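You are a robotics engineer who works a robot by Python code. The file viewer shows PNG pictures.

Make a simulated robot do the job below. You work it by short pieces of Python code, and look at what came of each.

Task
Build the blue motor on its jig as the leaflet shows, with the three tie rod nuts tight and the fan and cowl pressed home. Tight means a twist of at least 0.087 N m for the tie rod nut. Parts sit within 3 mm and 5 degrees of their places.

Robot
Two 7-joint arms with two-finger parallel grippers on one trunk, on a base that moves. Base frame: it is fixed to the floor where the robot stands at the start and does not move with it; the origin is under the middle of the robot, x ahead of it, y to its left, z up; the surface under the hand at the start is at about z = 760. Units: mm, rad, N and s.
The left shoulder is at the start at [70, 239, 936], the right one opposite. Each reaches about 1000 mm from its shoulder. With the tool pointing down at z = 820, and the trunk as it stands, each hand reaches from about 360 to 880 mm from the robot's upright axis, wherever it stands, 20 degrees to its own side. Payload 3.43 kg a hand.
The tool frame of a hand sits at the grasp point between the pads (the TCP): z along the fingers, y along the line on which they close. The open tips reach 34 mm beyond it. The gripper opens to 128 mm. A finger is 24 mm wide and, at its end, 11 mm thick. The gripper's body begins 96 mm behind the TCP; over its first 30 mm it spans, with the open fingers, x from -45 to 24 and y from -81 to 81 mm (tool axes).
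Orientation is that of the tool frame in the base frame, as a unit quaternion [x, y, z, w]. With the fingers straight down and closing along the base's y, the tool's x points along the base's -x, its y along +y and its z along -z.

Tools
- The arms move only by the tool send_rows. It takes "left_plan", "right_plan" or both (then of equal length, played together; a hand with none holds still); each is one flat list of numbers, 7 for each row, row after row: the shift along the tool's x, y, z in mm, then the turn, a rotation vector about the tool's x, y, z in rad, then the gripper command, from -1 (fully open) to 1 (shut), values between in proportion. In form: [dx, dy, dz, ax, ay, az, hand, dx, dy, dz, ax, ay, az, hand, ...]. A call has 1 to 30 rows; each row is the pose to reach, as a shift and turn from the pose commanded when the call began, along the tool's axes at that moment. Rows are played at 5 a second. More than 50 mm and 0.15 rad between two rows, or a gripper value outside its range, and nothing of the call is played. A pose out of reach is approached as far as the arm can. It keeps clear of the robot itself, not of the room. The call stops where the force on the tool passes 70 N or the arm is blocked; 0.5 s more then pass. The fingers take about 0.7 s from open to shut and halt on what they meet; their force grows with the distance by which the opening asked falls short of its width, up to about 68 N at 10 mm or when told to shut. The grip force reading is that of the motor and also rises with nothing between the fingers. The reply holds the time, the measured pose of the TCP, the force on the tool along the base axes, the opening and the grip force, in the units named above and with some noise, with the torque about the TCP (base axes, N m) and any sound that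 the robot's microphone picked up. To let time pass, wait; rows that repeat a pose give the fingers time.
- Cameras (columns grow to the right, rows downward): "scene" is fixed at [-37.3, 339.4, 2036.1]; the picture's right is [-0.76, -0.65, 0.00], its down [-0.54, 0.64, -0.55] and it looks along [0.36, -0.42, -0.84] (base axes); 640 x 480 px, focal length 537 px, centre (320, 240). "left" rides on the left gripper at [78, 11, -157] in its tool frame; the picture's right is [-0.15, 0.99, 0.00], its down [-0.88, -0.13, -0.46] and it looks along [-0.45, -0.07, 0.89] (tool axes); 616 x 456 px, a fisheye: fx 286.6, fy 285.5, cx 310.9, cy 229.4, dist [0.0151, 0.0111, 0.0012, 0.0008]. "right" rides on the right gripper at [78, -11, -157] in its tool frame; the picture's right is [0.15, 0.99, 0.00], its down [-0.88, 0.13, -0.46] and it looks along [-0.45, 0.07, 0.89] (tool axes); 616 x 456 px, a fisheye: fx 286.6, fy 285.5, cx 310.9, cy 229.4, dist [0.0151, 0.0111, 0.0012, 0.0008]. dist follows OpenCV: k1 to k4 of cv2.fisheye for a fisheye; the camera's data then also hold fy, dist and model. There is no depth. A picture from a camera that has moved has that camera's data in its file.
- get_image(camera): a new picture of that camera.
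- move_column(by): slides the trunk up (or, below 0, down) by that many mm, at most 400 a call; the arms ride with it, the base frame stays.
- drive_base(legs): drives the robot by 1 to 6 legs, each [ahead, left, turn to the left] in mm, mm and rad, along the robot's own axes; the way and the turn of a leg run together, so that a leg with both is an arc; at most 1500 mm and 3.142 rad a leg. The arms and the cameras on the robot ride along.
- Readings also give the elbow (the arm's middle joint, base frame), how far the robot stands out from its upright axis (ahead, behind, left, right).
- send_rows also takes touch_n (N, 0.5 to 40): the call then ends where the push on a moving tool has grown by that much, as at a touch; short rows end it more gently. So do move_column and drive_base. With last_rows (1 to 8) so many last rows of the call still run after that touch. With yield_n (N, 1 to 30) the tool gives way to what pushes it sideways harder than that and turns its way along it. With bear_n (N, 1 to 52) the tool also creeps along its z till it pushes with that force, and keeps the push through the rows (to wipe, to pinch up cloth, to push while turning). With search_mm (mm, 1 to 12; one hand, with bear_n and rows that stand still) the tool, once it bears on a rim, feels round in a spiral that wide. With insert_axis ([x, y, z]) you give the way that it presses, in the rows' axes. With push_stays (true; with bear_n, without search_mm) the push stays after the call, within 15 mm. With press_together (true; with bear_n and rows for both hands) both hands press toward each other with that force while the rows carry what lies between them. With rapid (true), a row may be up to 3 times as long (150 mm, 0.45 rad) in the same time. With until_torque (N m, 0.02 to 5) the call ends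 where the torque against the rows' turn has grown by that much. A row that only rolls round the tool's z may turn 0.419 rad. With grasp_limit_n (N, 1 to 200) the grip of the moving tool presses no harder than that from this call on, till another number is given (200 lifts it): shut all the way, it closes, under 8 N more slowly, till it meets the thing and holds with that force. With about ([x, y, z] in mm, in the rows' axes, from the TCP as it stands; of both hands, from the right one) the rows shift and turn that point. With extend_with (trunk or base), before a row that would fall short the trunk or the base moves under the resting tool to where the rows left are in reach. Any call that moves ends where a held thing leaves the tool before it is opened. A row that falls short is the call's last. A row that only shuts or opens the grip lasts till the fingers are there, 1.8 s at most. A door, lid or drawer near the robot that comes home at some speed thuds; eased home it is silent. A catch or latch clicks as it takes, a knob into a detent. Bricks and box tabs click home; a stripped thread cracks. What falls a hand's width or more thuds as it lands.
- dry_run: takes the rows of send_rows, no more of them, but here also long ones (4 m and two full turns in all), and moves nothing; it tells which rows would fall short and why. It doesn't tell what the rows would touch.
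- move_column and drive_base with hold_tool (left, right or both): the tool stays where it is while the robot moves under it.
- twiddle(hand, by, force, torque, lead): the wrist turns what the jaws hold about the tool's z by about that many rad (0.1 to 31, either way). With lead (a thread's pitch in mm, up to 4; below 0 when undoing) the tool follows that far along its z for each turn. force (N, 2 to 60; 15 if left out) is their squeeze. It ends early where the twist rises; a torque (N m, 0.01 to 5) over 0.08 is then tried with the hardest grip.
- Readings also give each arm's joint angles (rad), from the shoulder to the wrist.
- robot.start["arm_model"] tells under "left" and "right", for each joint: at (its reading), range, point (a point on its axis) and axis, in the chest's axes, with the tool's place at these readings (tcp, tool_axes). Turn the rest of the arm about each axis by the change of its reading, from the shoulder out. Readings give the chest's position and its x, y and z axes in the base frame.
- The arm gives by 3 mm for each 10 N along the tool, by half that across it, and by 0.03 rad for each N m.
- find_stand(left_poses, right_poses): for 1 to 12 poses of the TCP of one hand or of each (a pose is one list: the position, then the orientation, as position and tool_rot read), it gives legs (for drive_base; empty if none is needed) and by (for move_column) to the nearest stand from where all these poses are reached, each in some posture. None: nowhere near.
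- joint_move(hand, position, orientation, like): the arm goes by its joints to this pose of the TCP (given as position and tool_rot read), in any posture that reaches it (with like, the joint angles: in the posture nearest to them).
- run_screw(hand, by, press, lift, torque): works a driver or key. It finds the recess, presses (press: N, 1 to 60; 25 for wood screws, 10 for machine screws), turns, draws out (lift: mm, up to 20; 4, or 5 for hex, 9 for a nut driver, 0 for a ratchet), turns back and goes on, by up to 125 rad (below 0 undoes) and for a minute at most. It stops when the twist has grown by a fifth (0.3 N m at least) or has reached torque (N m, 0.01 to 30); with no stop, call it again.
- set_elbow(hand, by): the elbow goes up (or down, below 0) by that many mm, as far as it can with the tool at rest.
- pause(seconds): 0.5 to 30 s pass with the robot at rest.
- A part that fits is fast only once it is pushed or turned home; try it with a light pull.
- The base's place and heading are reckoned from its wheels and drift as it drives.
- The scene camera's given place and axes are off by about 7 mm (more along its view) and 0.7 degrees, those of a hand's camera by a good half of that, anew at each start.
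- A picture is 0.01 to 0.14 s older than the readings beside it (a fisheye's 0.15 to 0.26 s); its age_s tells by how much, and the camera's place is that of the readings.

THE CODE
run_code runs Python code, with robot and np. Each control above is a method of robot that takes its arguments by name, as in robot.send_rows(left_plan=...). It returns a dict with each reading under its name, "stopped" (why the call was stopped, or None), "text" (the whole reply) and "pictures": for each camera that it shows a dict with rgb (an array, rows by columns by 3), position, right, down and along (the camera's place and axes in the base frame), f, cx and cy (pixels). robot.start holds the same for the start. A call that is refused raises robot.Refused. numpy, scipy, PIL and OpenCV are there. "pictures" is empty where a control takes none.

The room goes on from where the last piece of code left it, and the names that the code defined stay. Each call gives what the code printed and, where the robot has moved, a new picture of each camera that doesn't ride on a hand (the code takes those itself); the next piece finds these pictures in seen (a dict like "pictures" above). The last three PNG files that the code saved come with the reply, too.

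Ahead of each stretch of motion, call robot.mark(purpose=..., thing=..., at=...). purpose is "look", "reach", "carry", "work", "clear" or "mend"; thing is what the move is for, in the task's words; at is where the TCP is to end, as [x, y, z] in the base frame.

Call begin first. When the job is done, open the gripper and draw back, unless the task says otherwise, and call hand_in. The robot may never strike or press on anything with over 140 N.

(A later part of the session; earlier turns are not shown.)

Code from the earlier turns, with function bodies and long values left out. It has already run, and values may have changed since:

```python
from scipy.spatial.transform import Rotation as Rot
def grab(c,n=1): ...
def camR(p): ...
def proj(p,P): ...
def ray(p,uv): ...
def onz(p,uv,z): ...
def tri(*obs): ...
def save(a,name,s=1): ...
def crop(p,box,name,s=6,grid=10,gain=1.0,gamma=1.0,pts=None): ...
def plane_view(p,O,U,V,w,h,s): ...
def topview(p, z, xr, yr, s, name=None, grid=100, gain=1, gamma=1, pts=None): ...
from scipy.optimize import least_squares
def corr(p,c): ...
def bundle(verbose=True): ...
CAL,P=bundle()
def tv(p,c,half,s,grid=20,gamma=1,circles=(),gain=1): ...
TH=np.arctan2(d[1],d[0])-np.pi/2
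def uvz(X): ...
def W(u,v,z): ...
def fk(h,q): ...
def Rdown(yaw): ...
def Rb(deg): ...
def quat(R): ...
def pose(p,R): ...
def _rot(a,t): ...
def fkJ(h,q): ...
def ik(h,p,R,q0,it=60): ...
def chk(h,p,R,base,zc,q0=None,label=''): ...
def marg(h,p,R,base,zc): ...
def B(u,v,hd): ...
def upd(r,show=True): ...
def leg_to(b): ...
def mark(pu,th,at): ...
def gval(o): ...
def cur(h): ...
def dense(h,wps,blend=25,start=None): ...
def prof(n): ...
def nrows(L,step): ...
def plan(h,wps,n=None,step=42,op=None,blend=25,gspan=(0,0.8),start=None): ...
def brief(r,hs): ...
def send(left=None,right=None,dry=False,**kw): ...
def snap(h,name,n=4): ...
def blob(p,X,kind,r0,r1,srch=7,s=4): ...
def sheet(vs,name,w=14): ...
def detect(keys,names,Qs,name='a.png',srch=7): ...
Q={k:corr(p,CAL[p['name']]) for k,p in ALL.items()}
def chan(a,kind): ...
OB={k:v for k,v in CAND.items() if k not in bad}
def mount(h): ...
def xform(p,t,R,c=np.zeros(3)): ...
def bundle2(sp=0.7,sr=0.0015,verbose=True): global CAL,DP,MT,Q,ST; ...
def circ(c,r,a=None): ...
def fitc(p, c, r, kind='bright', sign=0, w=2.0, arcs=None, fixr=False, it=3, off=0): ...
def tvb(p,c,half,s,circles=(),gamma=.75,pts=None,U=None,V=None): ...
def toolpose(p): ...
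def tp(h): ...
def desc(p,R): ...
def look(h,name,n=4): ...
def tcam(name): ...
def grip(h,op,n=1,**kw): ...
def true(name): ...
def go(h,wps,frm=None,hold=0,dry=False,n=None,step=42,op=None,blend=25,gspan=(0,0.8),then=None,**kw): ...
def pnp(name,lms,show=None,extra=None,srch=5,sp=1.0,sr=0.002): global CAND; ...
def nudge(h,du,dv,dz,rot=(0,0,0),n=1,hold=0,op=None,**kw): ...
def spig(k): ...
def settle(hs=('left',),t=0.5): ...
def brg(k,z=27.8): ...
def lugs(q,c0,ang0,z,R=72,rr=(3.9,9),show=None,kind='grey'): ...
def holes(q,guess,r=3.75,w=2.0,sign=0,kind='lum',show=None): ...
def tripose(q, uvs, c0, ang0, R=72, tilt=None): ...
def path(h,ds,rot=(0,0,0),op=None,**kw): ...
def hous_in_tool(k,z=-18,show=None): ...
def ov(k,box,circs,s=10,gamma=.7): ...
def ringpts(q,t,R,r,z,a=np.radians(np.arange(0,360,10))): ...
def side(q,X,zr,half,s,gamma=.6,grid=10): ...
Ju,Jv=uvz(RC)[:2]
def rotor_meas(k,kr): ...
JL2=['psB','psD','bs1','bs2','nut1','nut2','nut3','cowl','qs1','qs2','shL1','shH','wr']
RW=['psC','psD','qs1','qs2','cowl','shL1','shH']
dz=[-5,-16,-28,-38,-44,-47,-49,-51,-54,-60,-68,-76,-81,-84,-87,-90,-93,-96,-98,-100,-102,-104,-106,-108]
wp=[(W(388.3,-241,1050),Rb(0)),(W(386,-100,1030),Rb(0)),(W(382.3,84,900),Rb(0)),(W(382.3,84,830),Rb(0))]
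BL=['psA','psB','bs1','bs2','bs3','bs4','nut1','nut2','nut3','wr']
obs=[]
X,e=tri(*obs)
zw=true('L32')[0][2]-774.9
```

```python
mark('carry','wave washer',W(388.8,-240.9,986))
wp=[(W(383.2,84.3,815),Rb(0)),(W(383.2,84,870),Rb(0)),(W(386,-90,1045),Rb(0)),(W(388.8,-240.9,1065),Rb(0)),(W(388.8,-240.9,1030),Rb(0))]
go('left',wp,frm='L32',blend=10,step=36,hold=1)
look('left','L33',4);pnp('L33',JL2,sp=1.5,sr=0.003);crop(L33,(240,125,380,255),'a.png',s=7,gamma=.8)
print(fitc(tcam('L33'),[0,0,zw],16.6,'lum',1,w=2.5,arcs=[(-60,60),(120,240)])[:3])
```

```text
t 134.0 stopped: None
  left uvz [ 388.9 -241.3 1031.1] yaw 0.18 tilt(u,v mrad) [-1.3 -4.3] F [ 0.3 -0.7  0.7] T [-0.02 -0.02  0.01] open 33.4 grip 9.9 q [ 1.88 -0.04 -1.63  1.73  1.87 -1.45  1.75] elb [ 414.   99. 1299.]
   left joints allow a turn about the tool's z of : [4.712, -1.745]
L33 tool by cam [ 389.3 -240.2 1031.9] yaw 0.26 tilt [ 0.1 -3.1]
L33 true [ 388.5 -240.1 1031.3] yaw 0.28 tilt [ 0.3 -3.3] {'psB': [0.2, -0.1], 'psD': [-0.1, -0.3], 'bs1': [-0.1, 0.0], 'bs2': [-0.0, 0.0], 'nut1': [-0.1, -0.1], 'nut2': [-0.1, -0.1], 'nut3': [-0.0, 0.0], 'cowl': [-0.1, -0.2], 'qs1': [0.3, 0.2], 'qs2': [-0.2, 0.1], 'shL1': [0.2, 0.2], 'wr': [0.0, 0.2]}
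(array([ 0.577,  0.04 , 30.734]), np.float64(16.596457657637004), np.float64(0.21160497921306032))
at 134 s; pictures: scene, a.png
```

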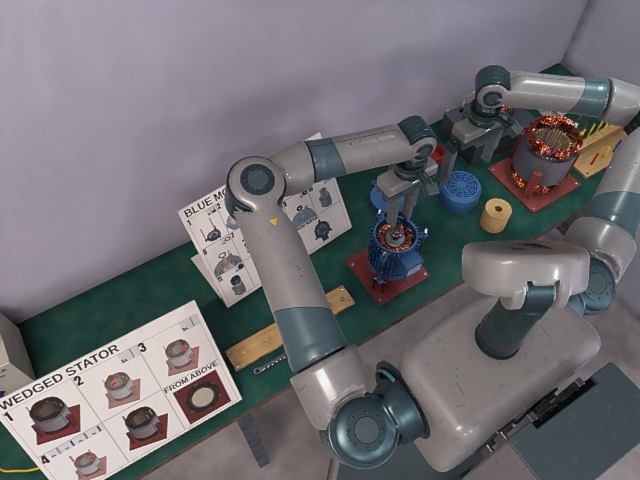

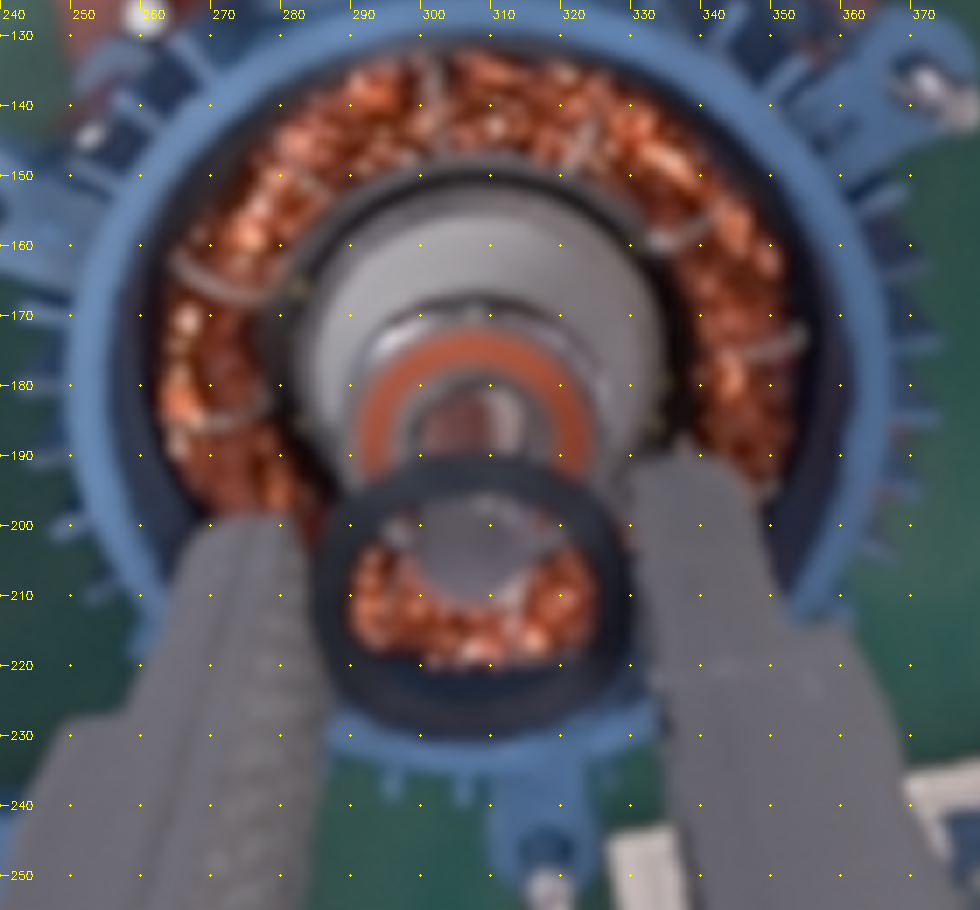

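```python
c1=fitc(Q['L33'],W(Ju,Jv,947.5),14.5,'red',-1,w=2.5,arcs=[(70,290)],off=TH);c2=fitc(Q['L33'],W(Ju,Jv,947.5),10.6,'red',1,w=2,arcs=[(70,290)],off=TH);print(uvz(c1[0]),c1[1],uvz(c2[0]),c2[1])
c3=fitc(Q['R31'],W(Ju,Jv,947.5),14.5,'red',-1,w=2.5);print(uvz(c3[0]),c3[1])
cb=(c1[0]+c2[0])/2; cb=(2*cb+W(Ju,Jv,947.5))/3
t,R=true('L33'); d=uvz(cb-(t+R@[0.55,0,zw]));print(d)
path('left',[(d[0],d[1],z) for z in (-4,-12,-22,-31,-37,-41,-43,-44.5,-44.5)],touch_n=4)
look('left','L34',4);pnp('L34',JL2,sp=1.5,sr=0.003);crop(L34,(250,150,370,265),'a.png',s=8,gamma=.8)
t,R=true('L34');print(uvz(t+R@[0.55,0,zw]))
```

```text
[ 389.1 -240.7  947.5] 14.808660755923814 [ 389.1 -241.4  947.5] 10.273475142462923
[ 388.4 -239.8  947.5] 14.32197230709856
[  0.8  -0.8 -53.1]
t 136.5 stopped: None
  left uvz [ 390.1 -240.1  986.8] yaw 0.18 tilt(u,v mrad) [-1.3 -4.3] F [ 1.2 -0.  -0.4] T [ 0.04  0.   -0.03] open 33.4 grip 11.0 q [ 1.82 -0.05 -1.68  1.75  1.79 -1.41  1.77] elb [ 418.   97. 1271.]
   left joints allow a turn about the tool's z of : [4.712, -1.571]
L34 tool by cam [ 391.  -239.8  987.4] yaw 0.23 tilt [-0.8 -2.3]
L34 true [ 390.5 -240.   987.8] yaw 0.25 tilt [ 0.2 -3. ] {'psB': [0.1, -0.1], 'psD': [-0.1, 0.2], 'bs1': [0.3, 0.1], 'bs2': [0.1, 0.1], 'nut1': [-0.2, -0.1], 'nut2': [-0.2, -0.1], 'nut3': [-0.1, -0.1], 'cowl': [-0.1, -0.0], 'qs1': [0.2, -0.1], 'qs2': [-0.5, -0.3], 'shL1': [0.4, 0.5], 'wr': [0.1, -0.1]}
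[ 390.  -240.1  957.1]
at 137 s; pictures: scene, a.png
```

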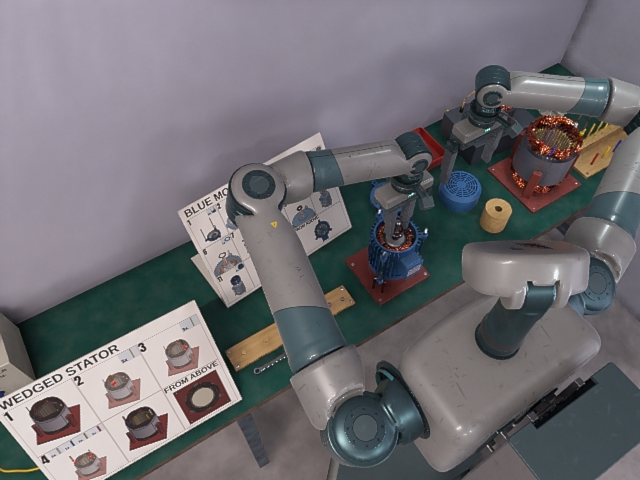

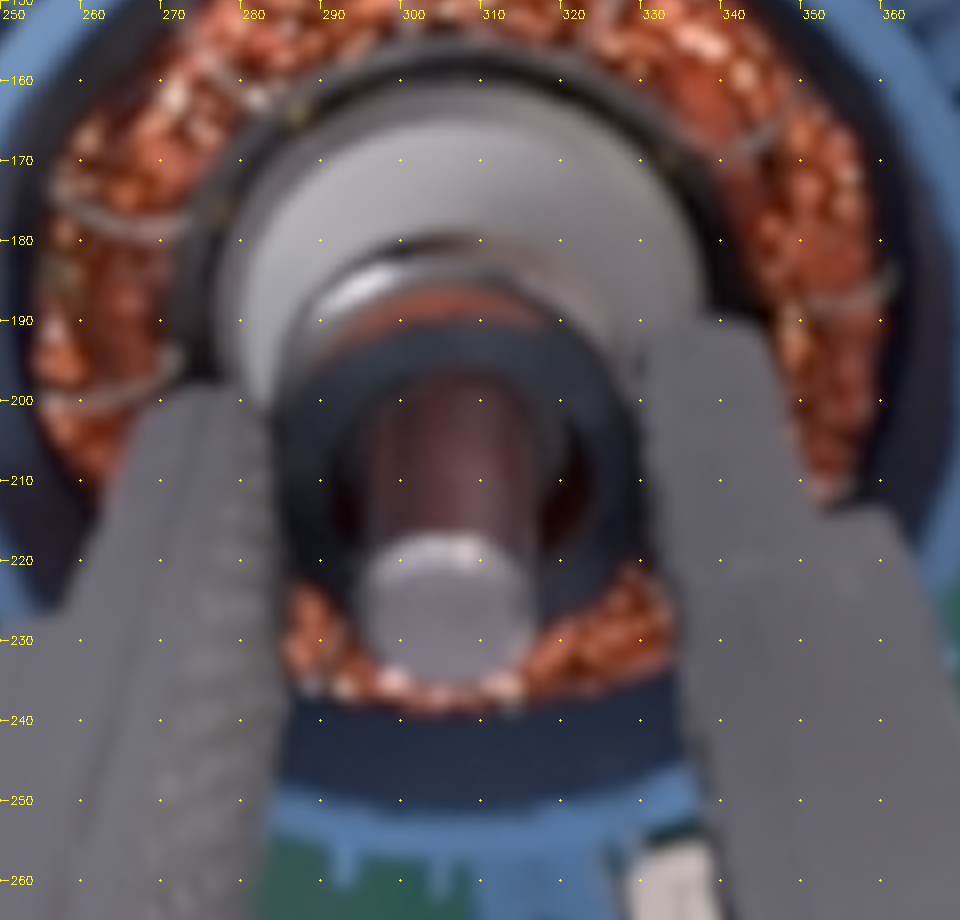

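```python
path('left',[(-1.2,-1.0,z) for z in (-1,-2.8,-2.8,-2.8)])
look('left','L35',4);pnp('L35',JL2,sp=1.5,sr=0.003);crop(L35,(250,150,370,265),'a.png',s=8,gamma=.7)
t,R=true('L35');print(uvz(t+R@[0.55,0,zw]))
```

```text
t 137.4 stopped: None
  left uvz [ 390.6 -241.3  985.3] yaw 0.29 tilt(u,v mrad) [-1.  -6.2] F [0.1 2.  5.7] T [ 0.    0.06 -0.01] open 33.4 grip 10.2 q [ 1.82 -0.05 -1.68  1.75  1.79 -1.4   1.77] elb [ 419.   94. 1271.]
   left_mean force : [0.56, 0.72, 4.99]
   right_mean force : [0.07, 0.11, -0.3]
   left joints allow a turn about the tool's z of : [4.712, -1.571]
L35 tool by cam [ 389.2 -241.1  986.1] yaw 0.31 tilt [-0.5 -4.9]
L35 true [ 389.9 -240.8  985.2] yaw 0.31 tilt [ 0.9 -4.2] {'psB': [0.1, -0.3], 'psD': [0.0, 0.1], 'bs1': [0.1, 0.1], 'bs2': [-0.1, -0.2], 'nut1': [-0.1, 0.0], 'nut2': [-0.1, 0.1], 'nut3': [-0.1, -0.0], 'cowl': [-0.1, -0.1], 'qs1': [0.2, 0.2], 'qs2': [-0.4, -0.3], 'shL1': [0.4, 0.4], 'wr': [0.0, 0.1]}
[ 389.3 -240.9  954.5]
at 137 s; pictures: scene, a.png
```

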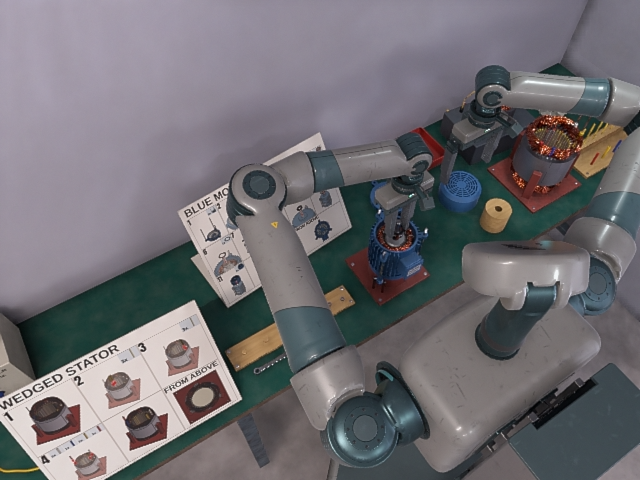

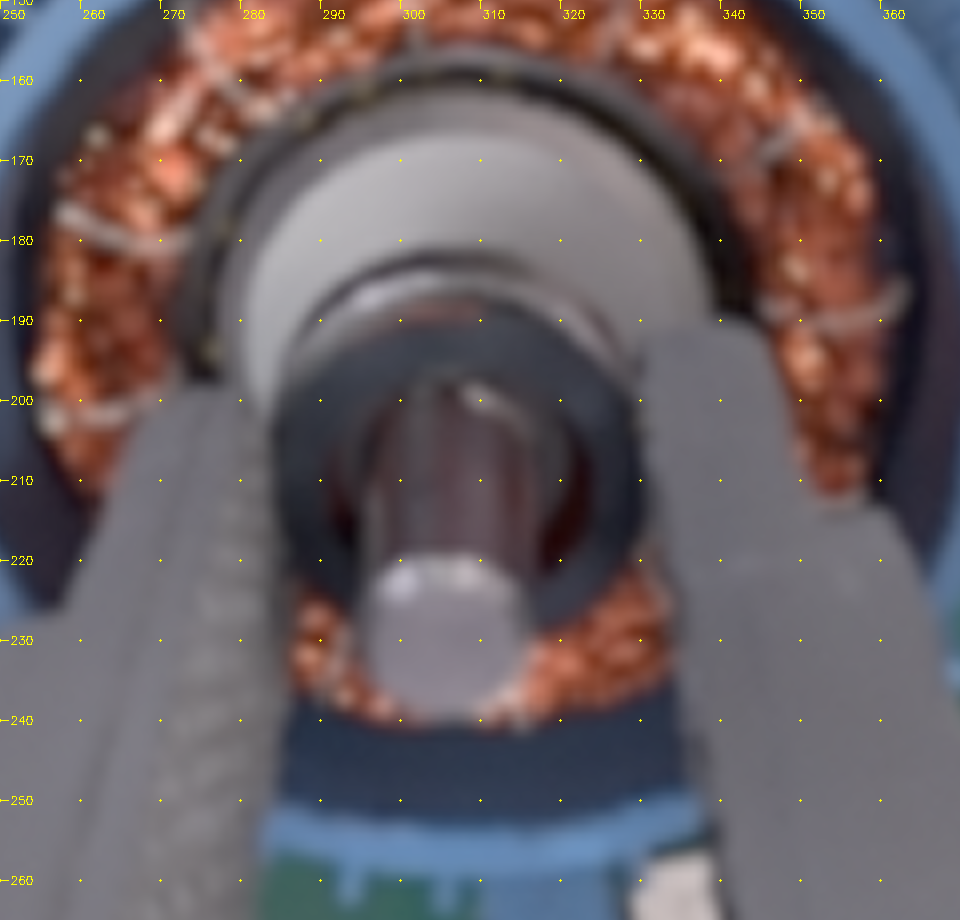

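```python
mark('clear','wave washer',W(388,-241,1045))
path('left',[(-0.2,-0.3,1.3,0),(-0.2,-0.3,1.3,0),(-0.2,-0.3,1.3,38),(-0.2,-0.3,1.3,44),(-0.2,-0.3,1.3,44)])
look('left','L36',4);pnp('L36',JL2,sp=1.5,sr=0.003);crop(L36,(250,150,370,265),'a.png',s=8,gamma=.7)
print(uvz(fitc(Q['L36'],W(Ju,Jv,949.5),16.6,'lum',1,w=2.5,arcs=[(50,310)],off=TH)[0]))
```

```text
t 138.5 stopped: None
  left uvz [ 390.1 -242.8  983.9] yaw 0.18 tilt(u,v mrad) [-3.3 -4.6] F [-0.3 -0.2  0.1] T [ 0.01 -0.02  0.01] open 44.4 grip 0.0 q [ 1.82 -0.05 -1.68  1.75  1.79 -1.4   1.77] elb [ 419.   95. 1268.]
   left_mean force : [-0.06, 0.52, 0.85]
   right_mean force : [0.0, -0.15, -0.28]
   left joints allow a turn about the tool's z of : [4.712, -1.571]
L36 tool by cam [ 389.1 -241.1  984.2] yaw 0.35 tilt [-3.7 -2.5]
L36 true [ 390.  -241.5  983.6] yaw 0.30 tilt [-1.9 -3.4] {'psB': [0.1, -0.1], 'psD': [-0.1, -0.1], 'bs1': [0.3, 0.3], 'bs2': [-0.2, -0.2], 'nut1': [-0.1, 0.0], 'nut2': [-0.1, 0.1], 'nut3': [-0.1, -0.0], 'cowl': [-0.0, -0.2], 'qs1': [0.1, 0.2], 'qs2': [-0.2, -0.1], 'shL1': [0.2, 0.2], 'wr': [-0.1, 0.1]}
[ 389.7 -241.   949.5]
at 139 s; pictures: scene, a.png
```

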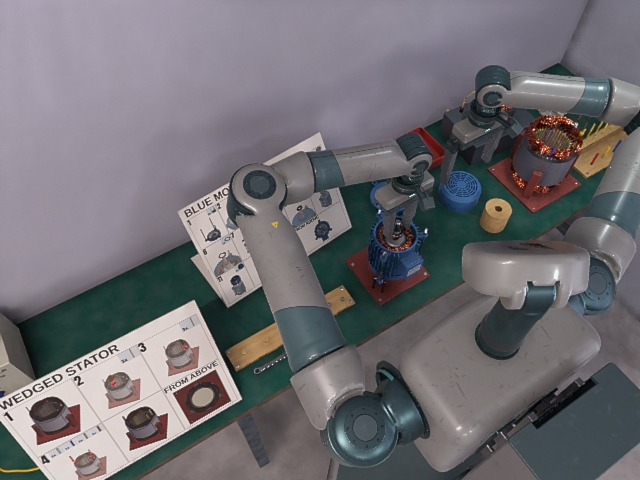

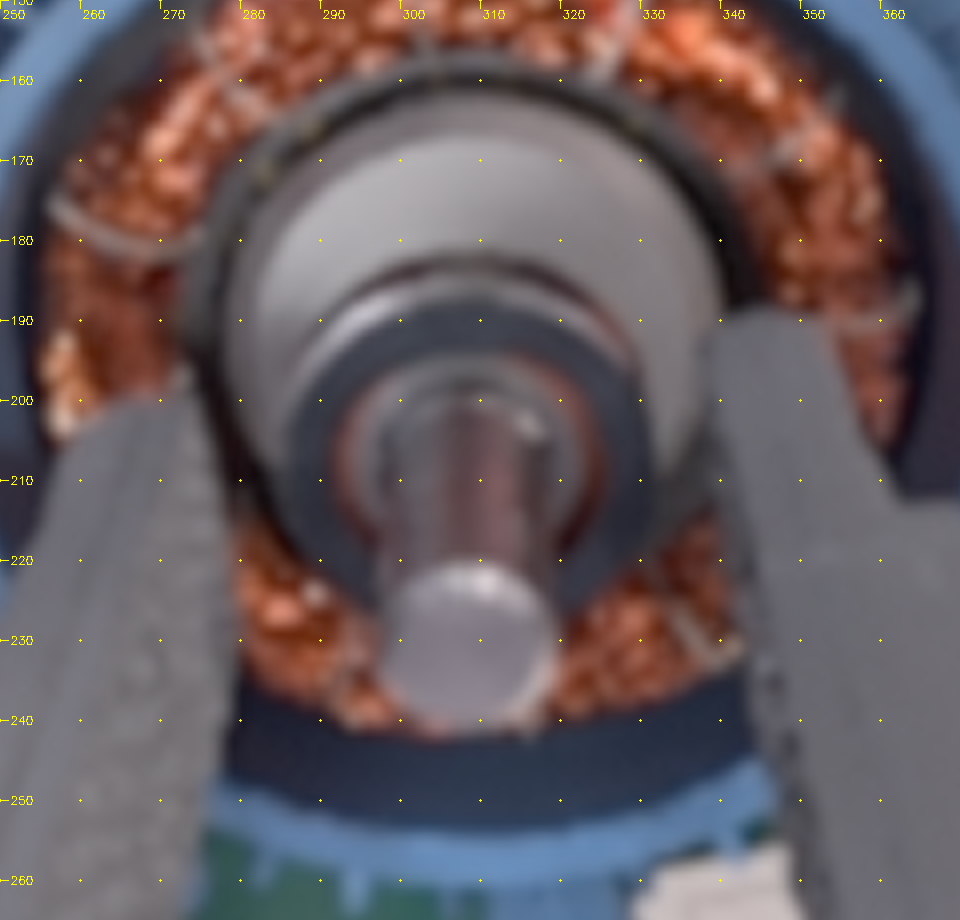

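```python
for k in [k for k in OB if k[0] in ('L23','L29','L30','L32','L34','L35','L36','R7','R22','R24','R28','R31') or k in (('R26','shL2'),('R26','cowl'))]: del OB[k]
OB['R26','shL3']=tuple(blob(Q['R26'],P['shL3'],'dark',0,3.5)[0])
bundle2(sp=1.0,sr=0.002)
RC=(P['rod1']+P['rod2']+P['rod3'])/3; Ju,Jv=uvz(RC)[:2]; print(Ju,Jv)
SC=(P['shL1']+P['shL2']+P['shL3'])/3; print(uvz(SC),[np.degrees(np.arctan2(*(P[n]-SC)[1::-1])-TH).round(2) for n in ('shL1','shL2','shL3')],[np.degrees(np.arctan2(*(P[n]-RC)[1::-1])-TH).round(2) for n in ('rod1','rod2','rod3')])
Su,Sv=uvz(SC)[:2]
pr=plan('right',[(W(Su-15,Sv-10,900),Rb(3.4)),(W(Su,Sv,860),Rb(3.4)),(W(Su,Sv,802),Rb(3.4))],start=tp('right'),blend=12,step=30)
pl=plan('left',[(W(389.5,-241.3,1050),Rb(0)),(W(386,-130,1055),Rb(0)),(W(383,0,1020),Rb(0))],start=tp('left'),op=24,n=len(pr),blend=12,gspan=(0.5,1))
mark('reach','rear end shield',W(Su,Sv,802))
send(np.vstack([pl,pl[-1:]]),np.vstack([pr,pr[-1:]]))
look('right','R37',6);pnp('R37',['shL1','shL2','shL3','shH','cowl','psC'],sp=1.5,sr=0.003);save(R37['rgb'],'a.png',2)
look('left','L37',6);save(L37['rgb'],'b.png',2)
```

```text
rms 0.16771491307091768 stand [ 0.331 -0.72  -0.001 -0.    -0.    -0.   ] fing [-0.436  0.035]
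left [  77.265   12.056 -157.45 ] -> [  80.928   13.949 -156.206] [-2.5    1.335 -5.379]
right [  78.631  -11.399 -156.379] -> [  73.645  -12.874 -158.587] [ 1.58  -2.527  4.766]
L0 [ 0.2  0.6 -0.3] [ 1.6 -0.9 -0.3] tcp-cam [ 0.2 -0.3 -0.4]
L1 [0.9 0.2 0. ] [-0.3 -0.8 -0.5] tcp-cam [-1.8 -2.8 -0.1]
L11 [-0.2  0.9 -0.5] [ 0.9  0.3 -1. ] tcp-cam [-0.8 -2.  -1. ]
L12 [-0.  -0.1  1.1] [-0.2 -0.4  1.4] tcp-cam [-0.3 -0.9  0.2]
L16 [ 0.7 -1.9 -0.4] [-1.9 -1.4  0.6] tcp-cam [-1.2 -1.5 -0.8]
L17 [ 0.6 -1.3 -0.6] [-0.4 -0.8  0.7] tcp-cam [-0.6 -1.1 -0.3]
L2 [-0.7 -0.4 -1.5] [ 0.5  1.2 -1. ] tcp-cam [-1.1 -1.2 -1.1]
L20 [ 1.7 -1.8 -0.3] [-1.  -1.8  0.8] tcp-cam [ 0.4 -2.2 -0.1]
L24 [-0.5  0.3  0.2] [-0.7 -0.8 -0.7] tcp-cam [-0.3  0.1  0.7]
L26 [-1.1 -1.3 -1. ] [-1.8  1.2  0.8] tcp-cam [-2.1 -0.3 -2. ]
L28 [-0.   0.9  1.1] [1.2 0.4 3.6] tcp-cam [0.7 0.1 1.3]
L3 [ 0.6 -0.   1.4] [0.2 0.8 0.2] tcp-cam [ 0.6  0.6 -0.7]
L31 [-0.6 -0.6  0.9] [ 0.6  0.7 -1. ] tcp-cam [-1.6 -0.6  0.5]
L33 [-0.2 -0.1 -0.6] [-0.3  0.1 -0.2] tcp-cam [-0.2 -0.7 -0.7]
L5 [-0.5  0.8  1.9] [-1.3 -2.8 -0.3] tcp-cam [-0.3 -0.5  0.6]
L7 [ 0.7  0.6 -0.5] [ 0.1 -0.9 -0.1] tcp-cam [1.1 1.8 0.6]
R0 [-0.2 -0.7 -0.5] [ 0.8 -0.2  0.3] tcp-cam [ 1.1 -2.4 -1. ]
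R1 [0.2 0.6 0.9] [ 2.1 -1.3  0.3] tcp-cam [-0.6 -0.3  0.5]
R2 [-0.3  0.5 -0.4] [ 1.5  0.6 -1.3] tcp-cam [-0.7 -0.4 -0.5]
R20 [ 0.2 -0.2  0.4] [ 0.2 -0.7 -1.5] tcp-cam [-0.  -1.6  1.1]
R21 [-0.8  0.7 -0.6] [-0.1  2.1  0.1] tcp-cam [-0.4  0.3 -0.3]
R23 [-0.6  0.6 -0.6] [-0.5  1.5  0.3] tcp-cam [-1.2  0.9 -0.9]
R25 [ 0.   1.1 -1.5] [-0.5  0.9  0.3] tcp-cam [ 1.1  1.  -1.7]
R26 [-0.3  0.7  1.2] [1.1 0.2 0.1] tcp-cam [0.1 0.8 1.2]
{'psA': [453.3, -166.0, 765.3], 'psB': [323.4, -166.1, 765.0], 'psD': [323.5, -315.8, 766.1], 'bs1': [405.1, -97.8, 767.3], 'bs2': [361.3, -98.0, 766.9], 'bs3': [404.9, 235.8, 767.1], 'bs4': [361.4, 236.1, 766.6], 'brg1': [383.5, 143.9, 777.0], 'brg2': [383.4, 203.9, 777.2], 'shL1': [551.6, -449.8, 769.7], 'shL3': [654.8, -380.6, 770.0], 'hL1': [693.1, 434.4, 861.0], 'hL2': [584.3, 495.1, 861.4], 'hL3': [691.1, 559.1, 861.1], 'shH': [583.1, -385.3, 784.7], 'jigH': [388.6, -240.9, 810.1], 'shL2': [543.4, -325.4, 769.7], 'psC': [453.8, -315.4, 765.2], 'nut1': [377.5, -82.1, 771.6], 'nut2': [382.5, -45.0, 771.6], 'nut3': [383.5, -16.2, 771.7], 'rod1': [460.7, -241.6, 951.4], 'rod2': [352.1, -178.6, 953.2], 'wr': [326.2, 199.3, 764.0], 'pock': [388.3, -240.8, 818.0], 'rod3': [352.5, -303.3, 952.3], 'qs2': [505.6, -722.2, 767.3], 'cowl': [486.8, -568.2, 812.3], 'qs1': [330.3, -722.7, 766.9], 'qs3': [329.8, -897.3, 767.7]}
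big [('L24', 'psB', [0.9, -0.4])]
388.5 -241.2
[ 583.2 -385.3  769.8] [np.float64(-116.14), np.float64(123.7), np.float64(3.75)] [np.float64(-0.33), np.float64(120.12), np.float64(-120.03)]
t 142.0 stopped: None
  left uvz [ 383.6    0.3 1019.8] yaw 0.18 tilt(u,v mrad) [5.6 2.9] F [ 0.2 -1.1  0.4] T [0.02 0.01 0.02] open 23.2 grip 0.0 q [ 1.87  0.52 -1.66  2.21  1.81 -1.47  1.66] elb [ 374.  337. 1286.]
  right uvz [ 582.7 -385.3  802.5] yaw 3.42 tilt(u,v mrad) [0. 0.] F [-0.3 -0.3  0.3] T [ 0.01 -0.01  0.  ] open 127.9 grip 0.0 q [ 1.61  0.73 -1.99  1.57  1.59 -1.17  0.78] elb [ 347. -592. 1172.]
   left joints allow a turn about the tool's z of : [4.712, -1.396]
   right joints allow a turn about the tool's z of : [2.269, -3.665]
R37 tool by cam [ 583.  -384.5  801.8] yaw 3.49 tilt [-0.6 -1.2]
R37 true [ 583.9 -385.1  801.5] yaw 3.55 tilt [-1.3  5.6] {'shL1': [-0.9, -0.4], 'shL2': [0.2, -0.6], 'shL3': [-0.2, 0.1], 'shH': [-0.2, 0.2], 'cowl': [0.5, 2.8], 'psC': [0.8, 0.1]}
L37 tool by cam [ 383.5    0.3 1021. ] yaw 0.15 tilt [5.4 0.5]
at 142 s; pictures: scene, a.png, b.png
```

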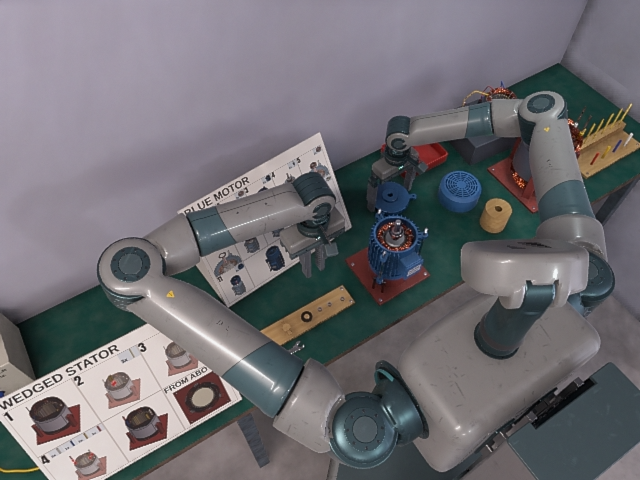

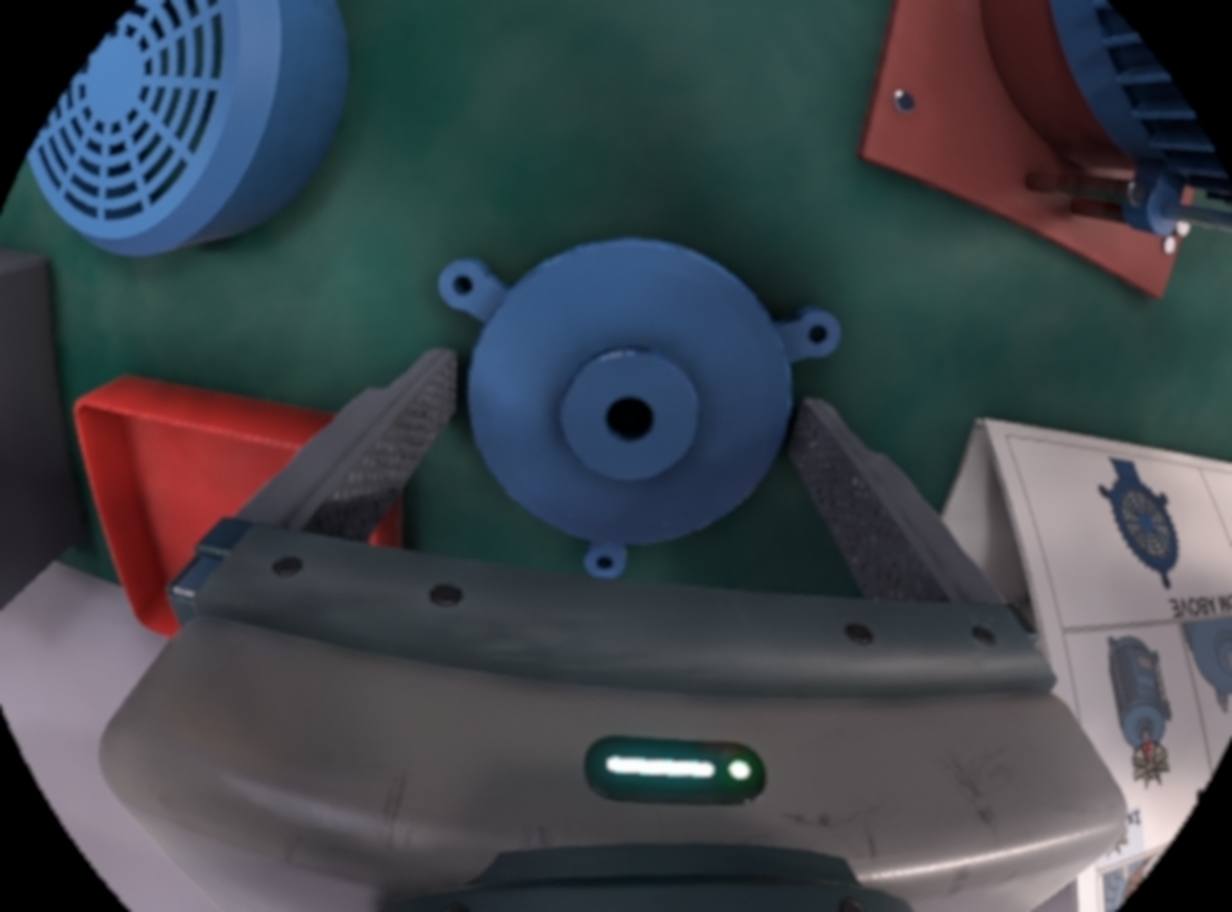

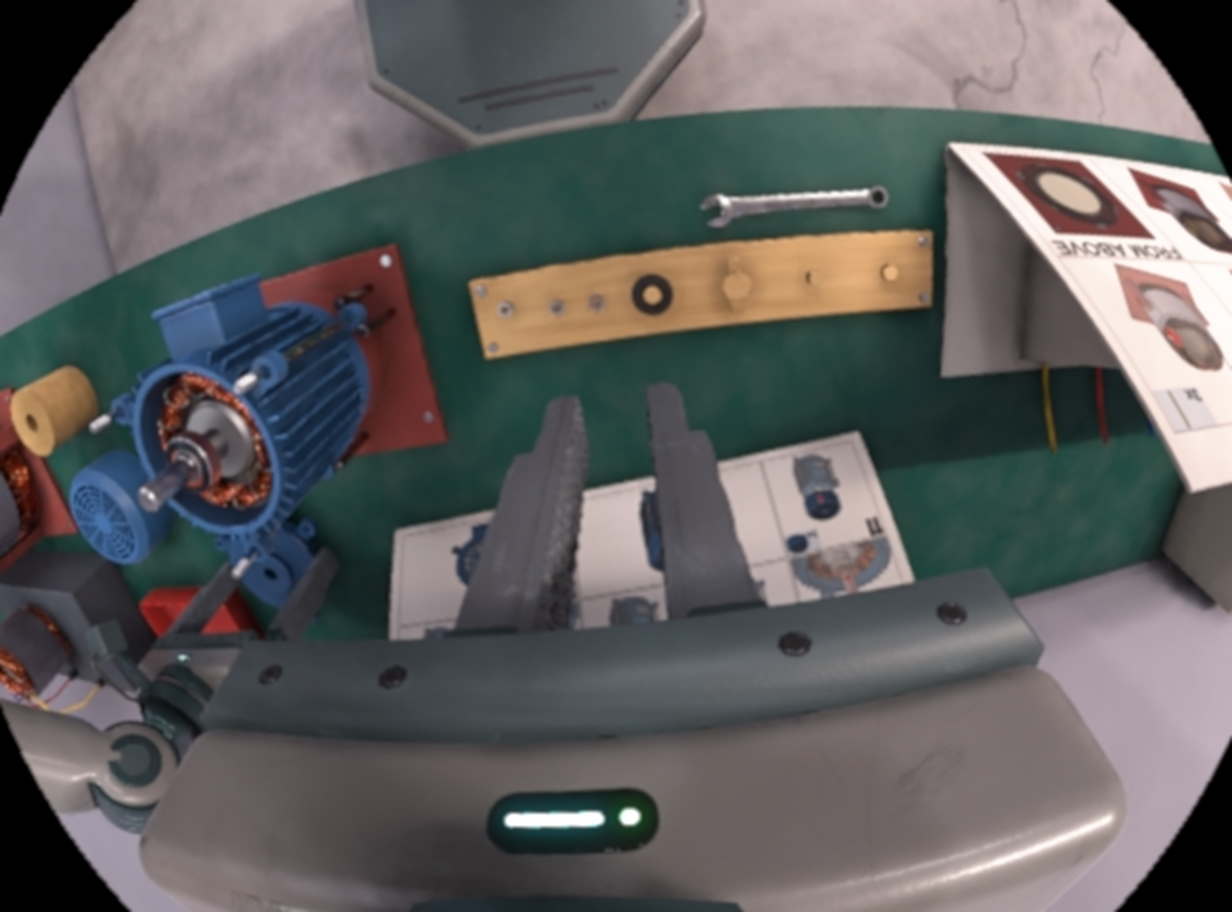

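```python
for k in [k for k in OB if k[0] in ('R37',)]: del OB[k]
grip('right',0,n=2,grasp_limit_n=55)
look('right','R38',6)
def sh_in_tool(k,z=32,show=None):
    q=tcam(k); A3=np.pi+np.arange(3)*2*np.pi/3; hs=holes(q,circ([0,0,z],72,A3),r=3.5,sign=1,show=show); ch=fitc(q,[0,0,z-15],8,'lum',1,w=3)
    uv=proj(q,np.vstack([hs,ch[0]]))
    f=lambda x:x[:3]+Rot.from_rotvec(x[3:6]).apply(np.vstack([circ([0,0,0],72,A3),[0,0,-x[6]]]))
    s=least_squares(lambda x:np.r_[(proj(q,f(x))-uv).ravel()/0.15,x[3:5]/0.005,(x[6]-15)/0.5],np.r_[0,0,z,0,0,0,15]); print('shield in tool',s.x[:3],s.x[3:6]*1000,s.x[6],'hole r',round(ch[1],2),s.fun.round(1),uv.round(2).tolist()); return s.x
sx=sh_in_tool('R38',show='a.png')
save(tvb(tcam('R38'),sx[:3],85,6,(57,),gamma=.6,U=[-1,0,0],V=[0,1,0]),'b.png')
```

```text
t 143.0 stopped: None
  right uvz [ 582.6 -385.2  802.4] yaw 3.53 tilt(u,v mrad) [0. 0.] F [ 1.3 -1.7  0.6] T [ 0.01  0.04 -0.02] open 115.3 grip 54.6 q [ 1.6   0.73 -1.99  1.58  1.59 -1.17  0.78] elb [ 347. -592. 1172.]
   left_mean force : [-0.14, 0.06, 0.13]
   right_mean force : [0.04, -0.76, 0.16]
   right joints allow a turn about the tool's z of : [2.269, -3.665]
R38 tool by cam [ 582.8 -384.4  801.7] yaw 3.52 tilt [-1.2 -0.8]
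shield in tool [ 0.041 -0.159 32.552] [ 1.849 -0.229 -4.647] 14.942781750881695 hole r 7.8 [ 0.9  0.  -0.3 -0.6 -0.4  0.5 -0.2  0.1  0.4 -0.  -0.1] [[301.76, 281.07], [230.62, 142.17], [408.53, 166.54], [314.41, 209.25]]
at 143 s; pictures: scene, a.png, b.png
```

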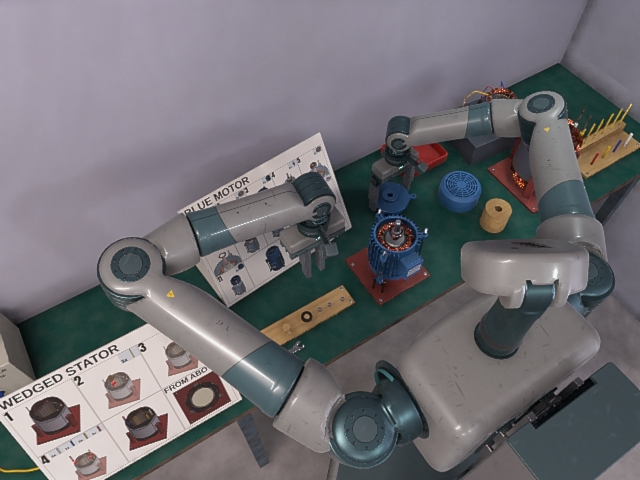

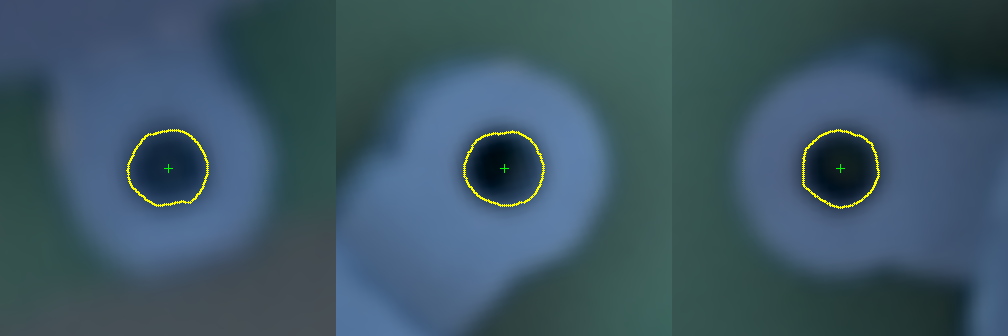

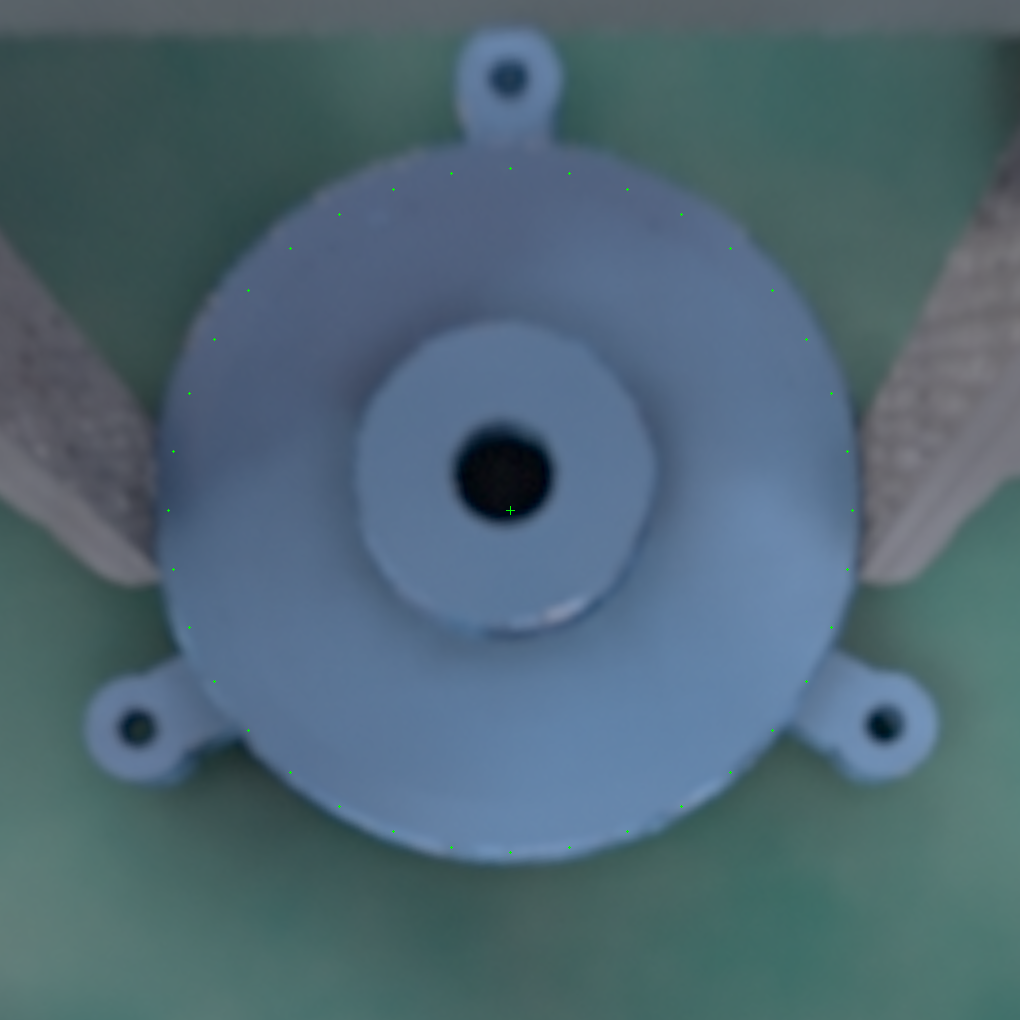

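```python
mark('carry','rear end shield',W(Ju,Jv,973.5))
wp=[(W(Su,Sv,880),Rb(3.4)),(W(545,-365,1050),Rb(2)),(W(Ju,Jv,1062),Rb(-0.35)),(W(Ju,Jv,1014),Rb(-0.35))]
go('right',wp,blend=12,step=38,hold=1)
RJ=['psB','psD','qs1','qs2','cowl','bs1','bs2','nut1','nut2','nut3','wr']
look('right','R39',6);pnp('R39',RJ,sp=1.5,sr=0.003);save(R39['rgb'],'a.png',2)
LL=['psA','bs1','bs2','bs3','bs4','nut1','nut2','nut3','wr','cowl']
look('left','L39',6);pnp('L39',LL,sp=1.5,sr=0.003);crop(L39,(0,150,190,330),'b.png',s=6,gamma=.7)
```

```text
t 146.7 stopped: None
  right uvz [ 388.2 -238.5 1013.5] yaw -0.41 tilt(u,v mrad) [-2.3  1.7] F [-0.5  0.5 -3.3] T [0.03 0.02 0.01] open 115.3 grip 54.7 q [ 2.03  0.66 -1.86  2.26  1.84 -1.35  1.52] elb [ 332. -568. 1320.]
   right joints allow a turn about the tool's z of : [1.745, -4.538]
R39 tool by cam [ 388.3 -239.7 1012.7] yaw -0.36 tilt [-0.3  2.3]
R39 true [ 386.7 -240.  1017.4] yaw -0.42 tilt [-0.9  2.7] {'psB': [0.4, 0.1], 'psD': [-0.4, -0.5], 'qs1': [0.1, 0.3], 'qs2': [0.1, -0.1], 'cowl': [-0.4, 0.0], 'bs1': [-3.9, 0.8], 'bs2': [0.2, -0.1], 'nut1': [1.8, -1.2], 'nut2': [0.0, 0.0], 'nut3': [-0.0, 0.2], 'wr': [-0.1, -0.0]}
L39 tool by cam [ 383.7    0.5 1021. ] yaw 0.16 tilt [5.4 0.1]
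L39 true [ 384.4    0.1 1019.7] yaw 0.06 tilt [6.3 1. ] {'psA': [0.2, -0.0], 'bs1': [0.1, 0.1], 'bs2': [-0.0, -0.2], 'bs3': [0.2, 0.4], 'bs4': [-0.1, -0.1], 'nut1': [0.4, -0.1], 'nut2': [-0.1, -0.2], 'nut3': [-0.4, 0.3], 'wr': [-0.2, -0.1]}
at 147 s; pictures: scene, a.png, b.png
```

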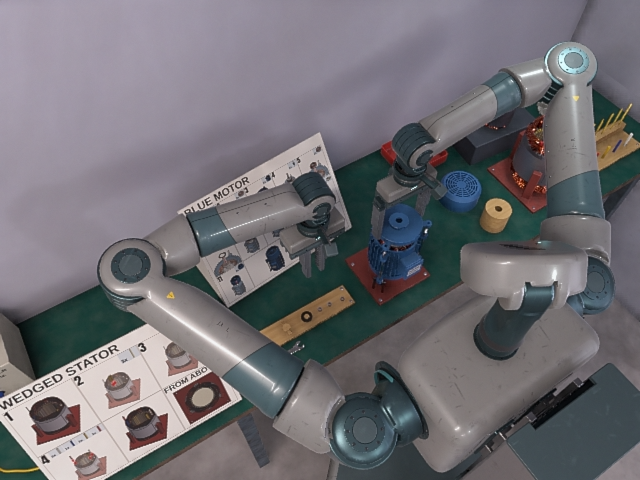

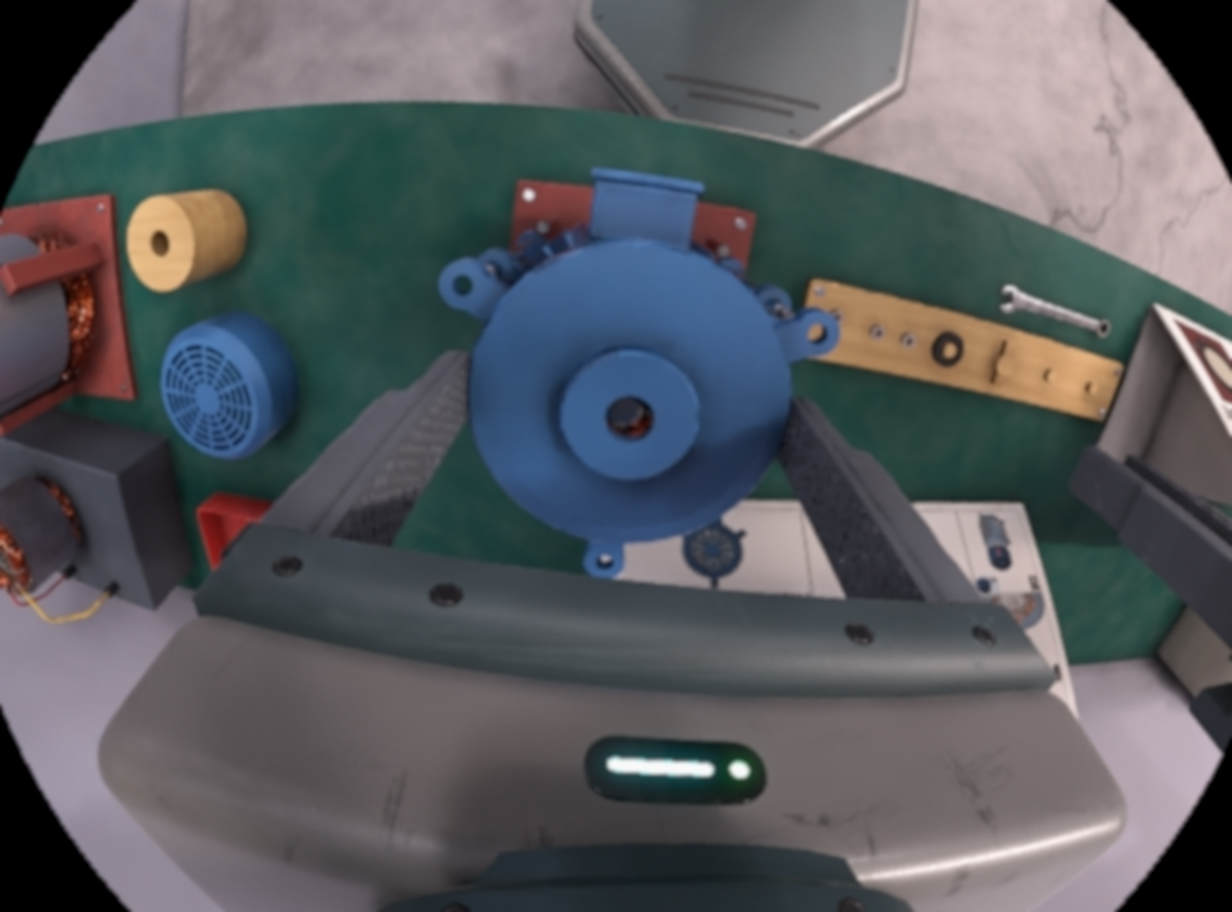

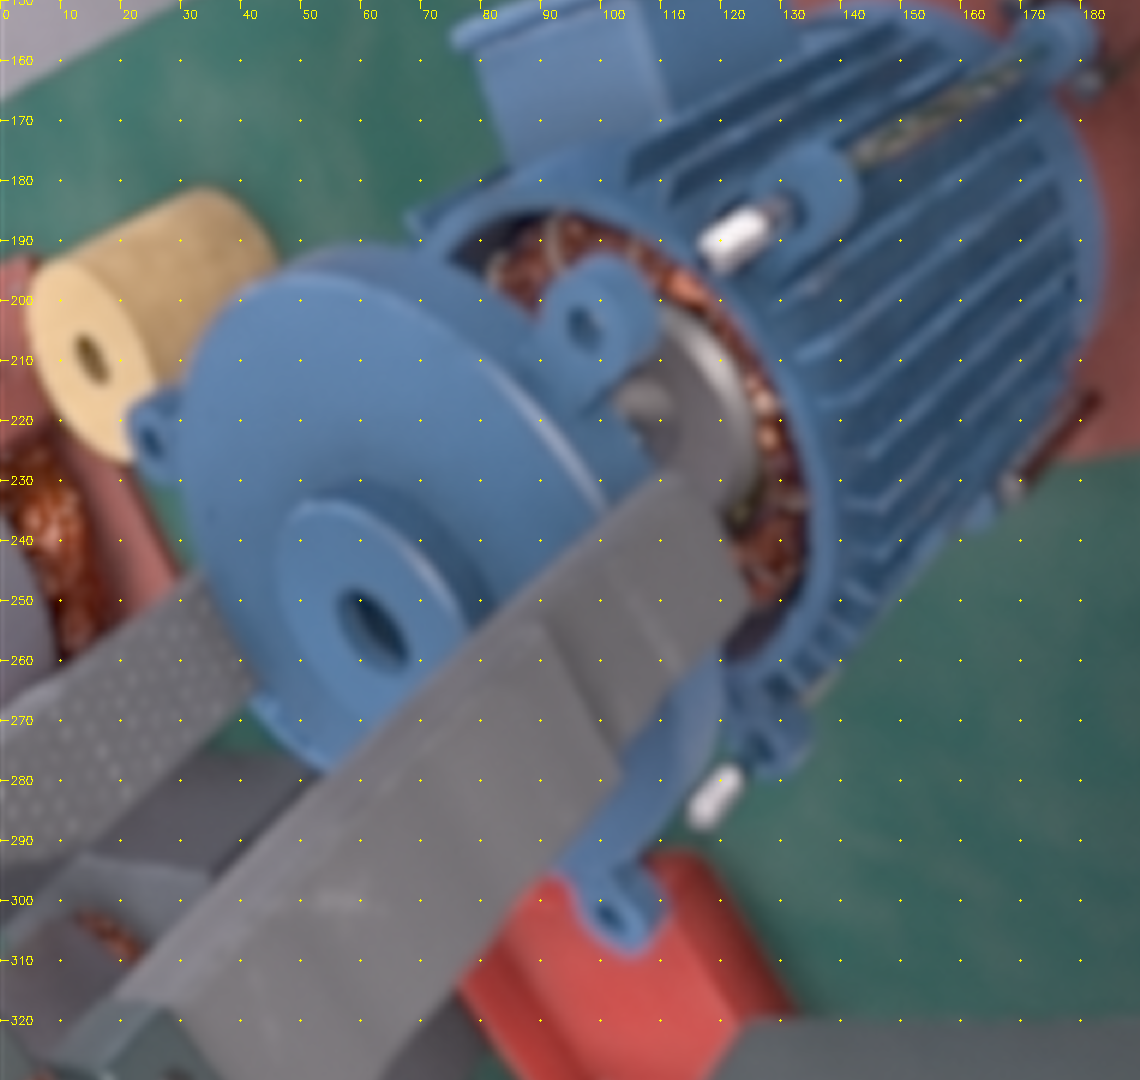

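```python
settle(('right',))
RJ=['psB','psD','qs1','qs2','cowl','bs2','nut2','nut3','wr']
look('right','R39',6);pnp('R39',RJ,sp=1.5,sr=0.003)
look('left','L39',6);pnp('L39',LL,sp=1.5,sr=0.003)
A3=np.pi+np.arange(3)*2*np.pi/3
def sh_world(k):
    t,R=true(k); return t+(sx[:3]+Rot.from_rotvec(sx[3:6]).apply(np.vstack([circ([0,0,0],72,A3),[0,0,-15]])))@R.T
hw=sh_world('R39'); print(uvz(hw)); print(uvz([P['rod1'],P['rod3'],P['rod2']]))
print(uvz([blob(Q['L39'],x,'dark',0,3.3 if i<3 else 7.8,srch=4)[1] for i,x in enumerate(hw)]))
save(np.hstack([tvb(Q['R39'],W(Ju,Jv,986),14,14,(7,),gamma=.6),tvb(Q['R39'],P['rod2'],14,14,(3,),gamma=.6),tvb(Q['R39'],P['rod3'],14,14,(3,),gamma=.6)]),'a.png')
save(np.hstack([side(Q['L39'],P[n],(920,1000),20,10) for n in ('rod1','rod2')]),'b.png')
```

```text
t 147.2 stopped: None
  right uvz [ 388.3 -238.5 1013.2] yaw -0.41 tilt(u,v mrad) [-2.3  1.7] F [ 0.9  0.6 -2.8] T [0.01 0.   0.01] open 115.3 grip 54.8 q [ 2.02  0.66 -1.87  2.26  1.84 -1.35  1.52] elb [ 332. -568. 1320.]
   left_mean force : [0.11, 0.2, 0.1]
   right_mean force : [0.31, 0.32, -2.51]
R39 tool by cam [ 388.5 -239.7 1012.5] yaw -0.35 tilt [-0.1  1.8]
R39 true [ 387.  -239.3 1013.5] yaw -0.40 tilt [-1.3  0.7] {'psB': [0.2, 0.1], 'psD': [-0.1, -0.0], 'qs1': [-0.0, -0.1], 'qs2': [-0.1, 0.2], 'cowl': [0.1, -0.1], 'bs2': [-0.0, -0.1], 'nut2': [-0.0, 0.1], 'nut3': [-0.0, -0.0], 'wr': [0.0, -0.0]}
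L39 tool by cam [ 383.6    0.7 1021. ] yaw 0.16 tilt [5.5 0.1]
L39 true [ 384.1    0.1 1019.8] yaw 0.05 tilt [5.8 0.7] {'psA': [0.1, -0.1], 'bs1': [0.1, 0.2], 'bs2': [0.1, -0.0], 'bs3': [0.0, 0.3], 'bs4': [-0.1, 0.0], 'nut1': [0.2, -0.2], 'nut2': [-0.1, 0.1], 'nut3': [-0.4, -0.1], 'wr': [0.0, -0.1]}
[[ 458.9 -239.6  980.9]
 [ 350.8 -301.7  981.1]
 [ 351.  -177.   980.9]
 [ 386.9 -239.4  996. ]]
[[ 460.7 -241.6  951.4]
 [ 352.5 -303.3  952.3]
 [ 352.1 -178.6  953.2]]
[[ 458.4 -240.   980.9]
 [ 350.3 -301.1  981.1]
 [ 350.6 -177.4  980.9]
 [ 386.3 -239.   996. ]]
at 147 s; pictures: scene, a.png, b.png
```

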